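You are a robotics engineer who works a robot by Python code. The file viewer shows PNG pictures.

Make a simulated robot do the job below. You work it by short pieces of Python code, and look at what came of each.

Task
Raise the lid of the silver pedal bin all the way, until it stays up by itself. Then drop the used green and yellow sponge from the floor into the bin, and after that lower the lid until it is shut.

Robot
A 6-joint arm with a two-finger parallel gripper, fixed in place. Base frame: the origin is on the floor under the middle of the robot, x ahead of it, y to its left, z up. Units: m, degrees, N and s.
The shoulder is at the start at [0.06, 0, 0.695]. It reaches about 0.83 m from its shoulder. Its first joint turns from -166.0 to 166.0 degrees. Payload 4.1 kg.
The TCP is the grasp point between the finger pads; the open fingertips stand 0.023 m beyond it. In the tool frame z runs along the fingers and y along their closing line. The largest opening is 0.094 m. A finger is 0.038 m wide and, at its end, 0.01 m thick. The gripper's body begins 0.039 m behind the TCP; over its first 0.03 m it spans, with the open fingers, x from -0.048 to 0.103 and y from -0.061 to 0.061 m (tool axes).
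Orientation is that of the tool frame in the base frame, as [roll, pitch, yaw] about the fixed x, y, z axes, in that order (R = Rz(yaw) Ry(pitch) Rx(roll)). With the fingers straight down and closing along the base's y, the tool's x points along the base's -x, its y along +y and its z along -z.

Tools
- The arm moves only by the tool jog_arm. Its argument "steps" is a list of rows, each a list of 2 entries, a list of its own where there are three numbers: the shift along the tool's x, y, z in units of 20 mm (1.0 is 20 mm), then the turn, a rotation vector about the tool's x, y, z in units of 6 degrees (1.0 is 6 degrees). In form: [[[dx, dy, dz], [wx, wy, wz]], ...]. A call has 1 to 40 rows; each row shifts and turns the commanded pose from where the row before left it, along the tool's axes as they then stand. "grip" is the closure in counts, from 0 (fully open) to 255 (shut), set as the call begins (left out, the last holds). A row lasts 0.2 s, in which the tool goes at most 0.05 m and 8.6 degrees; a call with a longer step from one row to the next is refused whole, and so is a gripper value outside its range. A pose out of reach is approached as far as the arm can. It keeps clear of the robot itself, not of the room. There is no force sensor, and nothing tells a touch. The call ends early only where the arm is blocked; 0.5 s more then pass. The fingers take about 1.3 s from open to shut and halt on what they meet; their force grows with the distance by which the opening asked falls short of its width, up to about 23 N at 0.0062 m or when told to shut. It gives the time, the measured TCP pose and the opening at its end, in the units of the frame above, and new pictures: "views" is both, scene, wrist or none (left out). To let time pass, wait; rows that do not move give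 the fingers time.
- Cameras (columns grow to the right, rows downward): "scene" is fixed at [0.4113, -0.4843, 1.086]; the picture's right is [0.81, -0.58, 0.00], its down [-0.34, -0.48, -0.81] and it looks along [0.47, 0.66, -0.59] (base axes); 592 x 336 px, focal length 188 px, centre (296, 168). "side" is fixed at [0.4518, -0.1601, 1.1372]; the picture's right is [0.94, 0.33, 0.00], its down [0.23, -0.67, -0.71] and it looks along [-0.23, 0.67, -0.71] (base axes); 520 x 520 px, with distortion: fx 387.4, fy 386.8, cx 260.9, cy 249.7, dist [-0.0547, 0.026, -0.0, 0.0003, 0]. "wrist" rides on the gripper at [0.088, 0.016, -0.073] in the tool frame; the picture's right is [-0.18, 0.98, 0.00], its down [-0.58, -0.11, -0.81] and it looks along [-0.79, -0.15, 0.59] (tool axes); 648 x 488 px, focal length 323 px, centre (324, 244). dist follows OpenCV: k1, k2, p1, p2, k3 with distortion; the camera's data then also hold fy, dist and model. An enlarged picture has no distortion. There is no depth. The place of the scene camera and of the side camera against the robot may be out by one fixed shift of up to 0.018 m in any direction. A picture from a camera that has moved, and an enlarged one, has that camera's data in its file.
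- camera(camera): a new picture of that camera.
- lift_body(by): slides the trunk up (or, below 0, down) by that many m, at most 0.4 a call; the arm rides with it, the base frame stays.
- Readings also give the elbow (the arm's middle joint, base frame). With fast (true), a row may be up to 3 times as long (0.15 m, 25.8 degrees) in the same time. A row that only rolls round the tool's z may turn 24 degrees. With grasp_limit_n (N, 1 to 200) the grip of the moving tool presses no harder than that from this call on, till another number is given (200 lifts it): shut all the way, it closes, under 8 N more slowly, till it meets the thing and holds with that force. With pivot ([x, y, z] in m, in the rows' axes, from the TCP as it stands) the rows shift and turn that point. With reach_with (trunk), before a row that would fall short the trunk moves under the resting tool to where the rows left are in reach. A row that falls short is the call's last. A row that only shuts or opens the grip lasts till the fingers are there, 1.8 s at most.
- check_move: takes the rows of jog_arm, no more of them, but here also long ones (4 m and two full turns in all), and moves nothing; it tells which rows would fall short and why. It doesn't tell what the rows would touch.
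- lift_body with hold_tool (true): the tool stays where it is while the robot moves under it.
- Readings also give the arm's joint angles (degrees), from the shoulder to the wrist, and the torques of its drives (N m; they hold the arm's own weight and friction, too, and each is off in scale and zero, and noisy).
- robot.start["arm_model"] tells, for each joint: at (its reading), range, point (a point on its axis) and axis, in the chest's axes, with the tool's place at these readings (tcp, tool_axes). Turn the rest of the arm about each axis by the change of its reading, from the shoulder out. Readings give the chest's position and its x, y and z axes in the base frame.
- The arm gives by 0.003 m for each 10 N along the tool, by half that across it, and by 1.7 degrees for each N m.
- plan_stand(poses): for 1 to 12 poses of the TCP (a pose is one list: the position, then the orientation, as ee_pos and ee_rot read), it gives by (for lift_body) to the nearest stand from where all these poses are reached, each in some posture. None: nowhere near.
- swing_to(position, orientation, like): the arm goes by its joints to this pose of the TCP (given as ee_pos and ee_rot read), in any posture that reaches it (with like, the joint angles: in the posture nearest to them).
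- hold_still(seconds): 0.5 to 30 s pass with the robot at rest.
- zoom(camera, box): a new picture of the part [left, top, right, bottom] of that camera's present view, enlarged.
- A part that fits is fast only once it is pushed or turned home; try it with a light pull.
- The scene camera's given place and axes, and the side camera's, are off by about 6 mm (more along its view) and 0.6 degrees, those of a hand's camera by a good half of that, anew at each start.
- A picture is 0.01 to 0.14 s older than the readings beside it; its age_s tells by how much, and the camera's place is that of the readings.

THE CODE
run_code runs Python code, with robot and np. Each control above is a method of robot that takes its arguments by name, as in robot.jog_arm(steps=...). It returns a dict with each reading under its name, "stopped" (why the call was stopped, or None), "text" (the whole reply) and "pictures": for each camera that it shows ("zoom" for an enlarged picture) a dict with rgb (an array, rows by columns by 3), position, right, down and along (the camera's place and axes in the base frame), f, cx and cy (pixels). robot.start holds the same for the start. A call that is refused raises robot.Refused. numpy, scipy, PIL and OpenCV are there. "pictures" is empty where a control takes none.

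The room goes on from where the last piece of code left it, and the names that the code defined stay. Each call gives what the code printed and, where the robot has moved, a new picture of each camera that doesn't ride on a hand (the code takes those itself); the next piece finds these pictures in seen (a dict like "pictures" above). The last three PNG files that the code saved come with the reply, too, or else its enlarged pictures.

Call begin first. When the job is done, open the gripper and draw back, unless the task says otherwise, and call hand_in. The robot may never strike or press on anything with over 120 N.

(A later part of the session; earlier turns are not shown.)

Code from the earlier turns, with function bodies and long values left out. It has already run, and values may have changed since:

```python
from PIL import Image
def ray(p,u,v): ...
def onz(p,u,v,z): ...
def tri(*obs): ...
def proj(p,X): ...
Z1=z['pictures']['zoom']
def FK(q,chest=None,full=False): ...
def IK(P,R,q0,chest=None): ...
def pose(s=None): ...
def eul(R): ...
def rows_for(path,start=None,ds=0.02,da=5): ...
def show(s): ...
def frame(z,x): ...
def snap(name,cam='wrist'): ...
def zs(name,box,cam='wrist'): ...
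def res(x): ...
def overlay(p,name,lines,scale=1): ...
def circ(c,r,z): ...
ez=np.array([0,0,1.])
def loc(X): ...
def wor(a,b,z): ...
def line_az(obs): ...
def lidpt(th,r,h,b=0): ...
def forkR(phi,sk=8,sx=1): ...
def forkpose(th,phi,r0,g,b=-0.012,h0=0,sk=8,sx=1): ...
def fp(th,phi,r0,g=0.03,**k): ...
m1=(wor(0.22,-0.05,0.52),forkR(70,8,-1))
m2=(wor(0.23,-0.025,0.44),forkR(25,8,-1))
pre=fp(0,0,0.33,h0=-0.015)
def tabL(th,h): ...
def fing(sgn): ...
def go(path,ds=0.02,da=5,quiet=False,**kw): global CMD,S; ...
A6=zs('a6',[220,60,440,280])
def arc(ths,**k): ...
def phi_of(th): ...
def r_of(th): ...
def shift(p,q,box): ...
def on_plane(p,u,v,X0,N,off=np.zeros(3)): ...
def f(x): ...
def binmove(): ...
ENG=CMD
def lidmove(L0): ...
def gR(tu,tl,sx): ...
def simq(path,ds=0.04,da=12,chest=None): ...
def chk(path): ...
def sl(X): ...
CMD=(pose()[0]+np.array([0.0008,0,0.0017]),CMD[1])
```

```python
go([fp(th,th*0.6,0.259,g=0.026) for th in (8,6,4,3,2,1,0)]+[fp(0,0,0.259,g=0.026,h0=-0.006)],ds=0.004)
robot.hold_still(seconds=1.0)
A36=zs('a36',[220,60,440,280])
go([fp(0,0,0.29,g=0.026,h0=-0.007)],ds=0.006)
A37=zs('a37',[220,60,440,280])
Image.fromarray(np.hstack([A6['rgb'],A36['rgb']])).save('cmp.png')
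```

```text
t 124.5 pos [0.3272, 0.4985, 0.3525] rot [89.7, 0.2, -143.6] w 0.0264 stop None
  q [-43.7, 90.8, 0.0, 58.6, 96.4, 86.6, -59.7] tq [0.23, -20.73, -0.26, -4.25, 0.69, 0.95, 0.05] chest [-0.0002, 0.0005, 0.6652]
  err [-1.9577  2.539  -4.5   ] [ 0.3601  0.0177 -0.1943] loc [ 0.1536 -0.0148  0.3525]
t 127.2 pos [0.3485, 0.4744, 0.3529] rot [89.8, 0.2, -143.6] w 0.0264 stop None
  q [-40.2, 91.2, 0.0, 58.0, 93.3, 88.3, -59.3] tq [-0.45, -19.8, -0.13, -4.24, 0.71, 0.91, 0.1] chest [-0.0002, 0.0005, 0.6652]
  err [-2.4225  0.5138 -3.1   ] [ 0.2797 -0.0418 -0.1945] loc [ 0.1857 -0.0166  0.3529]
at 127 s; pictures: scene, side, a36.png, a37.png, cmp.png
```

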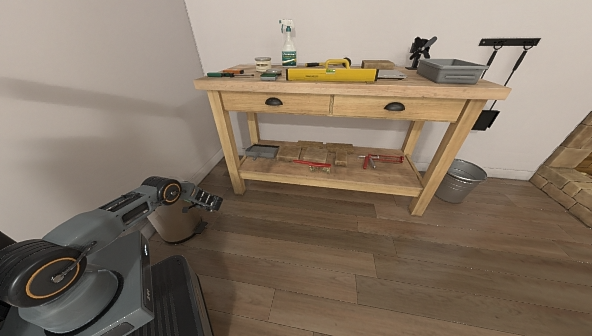

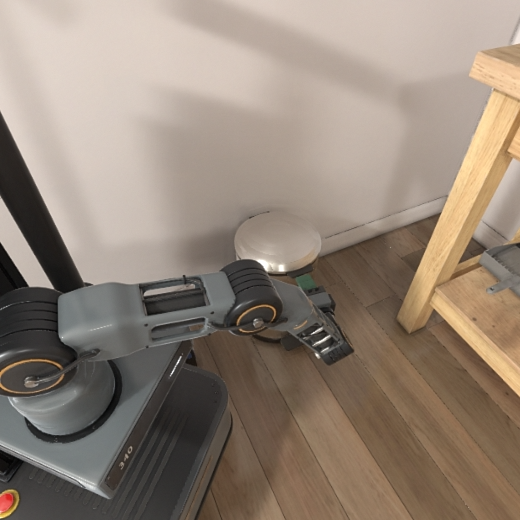

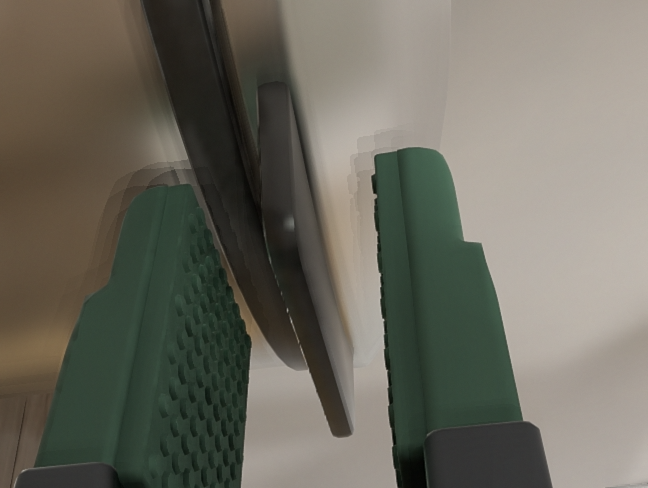

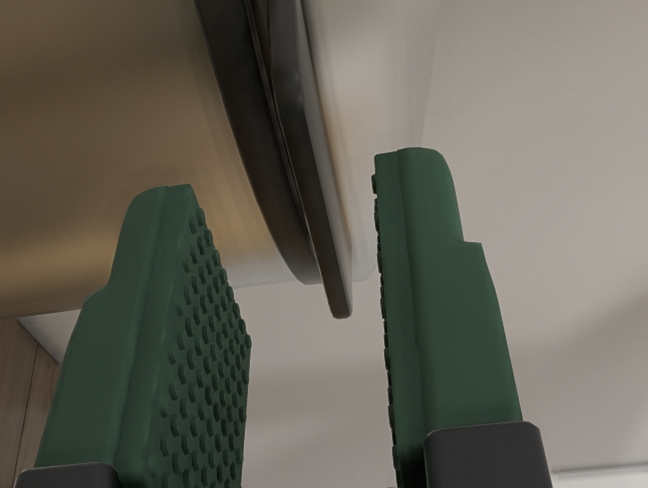

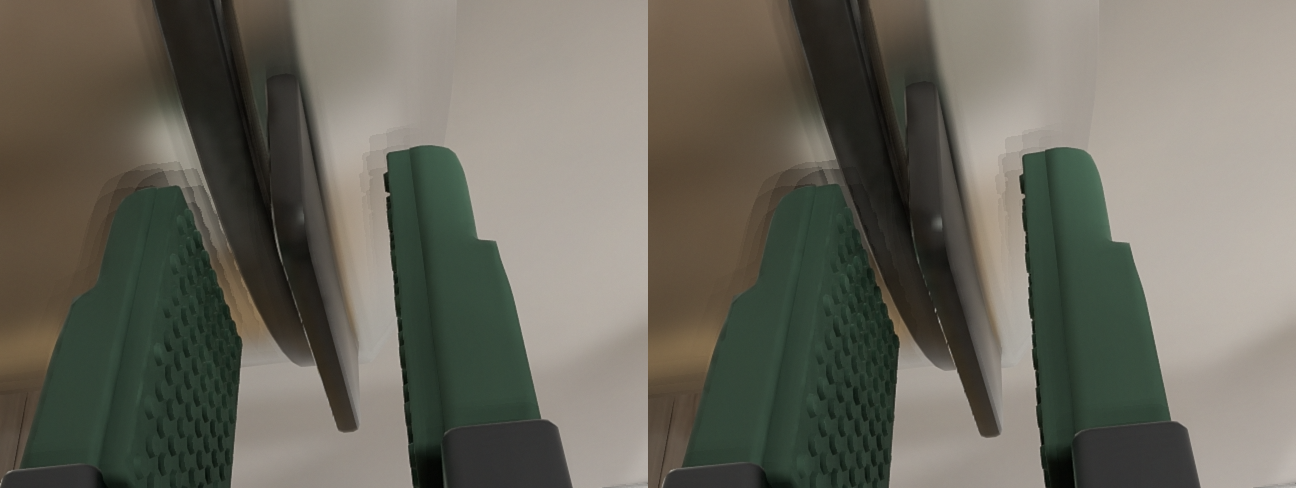

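```python
go([pre],ds=0.012)
go([m2,m1,(np.array([0.28,0.28,0.72]),forkR(88,0,-1))],grip=0)
robot.hold_still(seconds=1.0)
Zf=robot.zoom(camera='side',box=[210,190,350,360])['pictures']['zoom']
print('tab',shift(Z1,Zf,(260,215,375,280)),'lid',shift(Z1,Zf,(110,55,395,240)),'base',shift(Z1,Zf,(130,380,370,500)))
Image.fromarray(np.hstack([Z1['rgb'],Zf['rgb']])).save('cmp.png')
```

```text
t 128.4 pos [0.3761, 0.4459, 0.3448] rot [89.7, 0.2, -143.6] w 0.0264 stop None
  q [-35.7, 93.2, 0.0, 54.6, 89.6, 90.6, -57.9] tq [0.22, -20.29, -0.05, -4.44, 0.68, 0.99, 0.02] chest [-0.0002, 0.0005, 0.6652]
  err [-2.906   0.4973 -5.2   ] [ 0.3601  0.0177 -0.1943] loc [ 0.2254 -0.0169  0.3448]
t 134.1 pos [0.2791, 0.2798, 0.7133] rot [177.5, 0.2, -135.6] w 0.094 stop None
  q [-50.7, -1.8, 0.0, 112.9, 2.6, 68.5, 5.5] tq [0.49, -8.9, -0.18, -6.85, 0.06, 0.08, 0.01] chest [-0.0002, 0.0005, 0.6652]
  err [-0.9 -0.2 -6.7] [ 0.4968  0.2078 -0.1939] loc [ 0.2756 -0.2026  0.7133]
tab (array([-0.0264, -0.0096], dtype=float32), 0.9998845670731611) lid (array([1.0411, 3.1875], dtype=float32), 0.5832079781706644) base (array([0.0578, 0.2236], dtype=float32), 0.9937841666339444)
at 135 s; pictures: scene, side, cmp.png
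```

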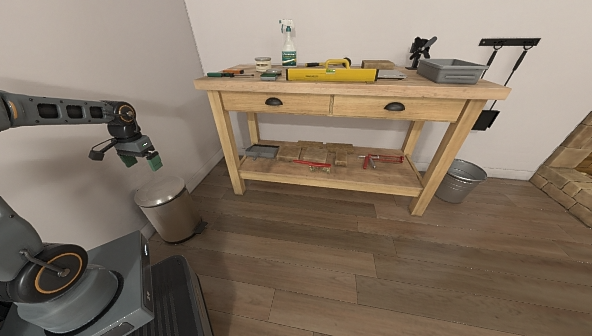

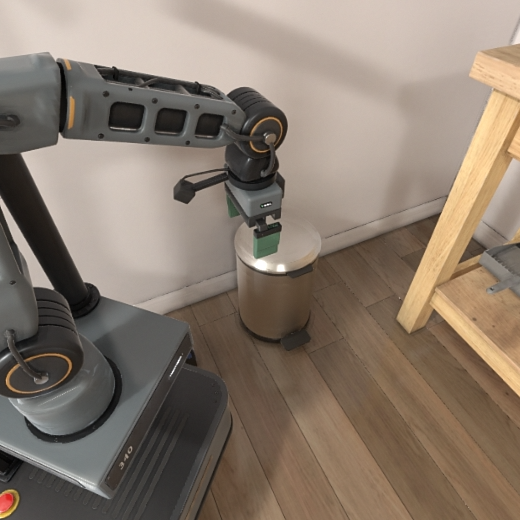

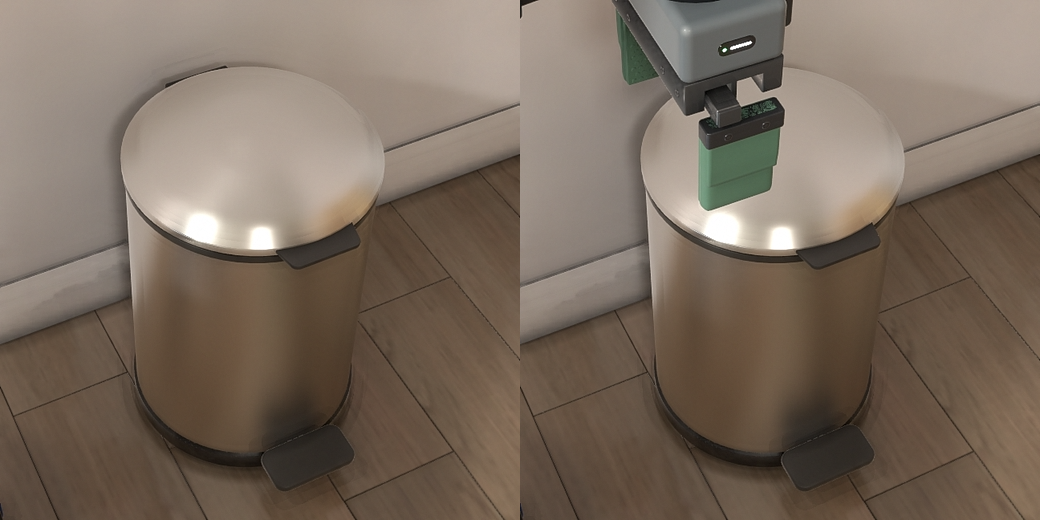

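Request:
hand_in()

```text
Handed in.
```

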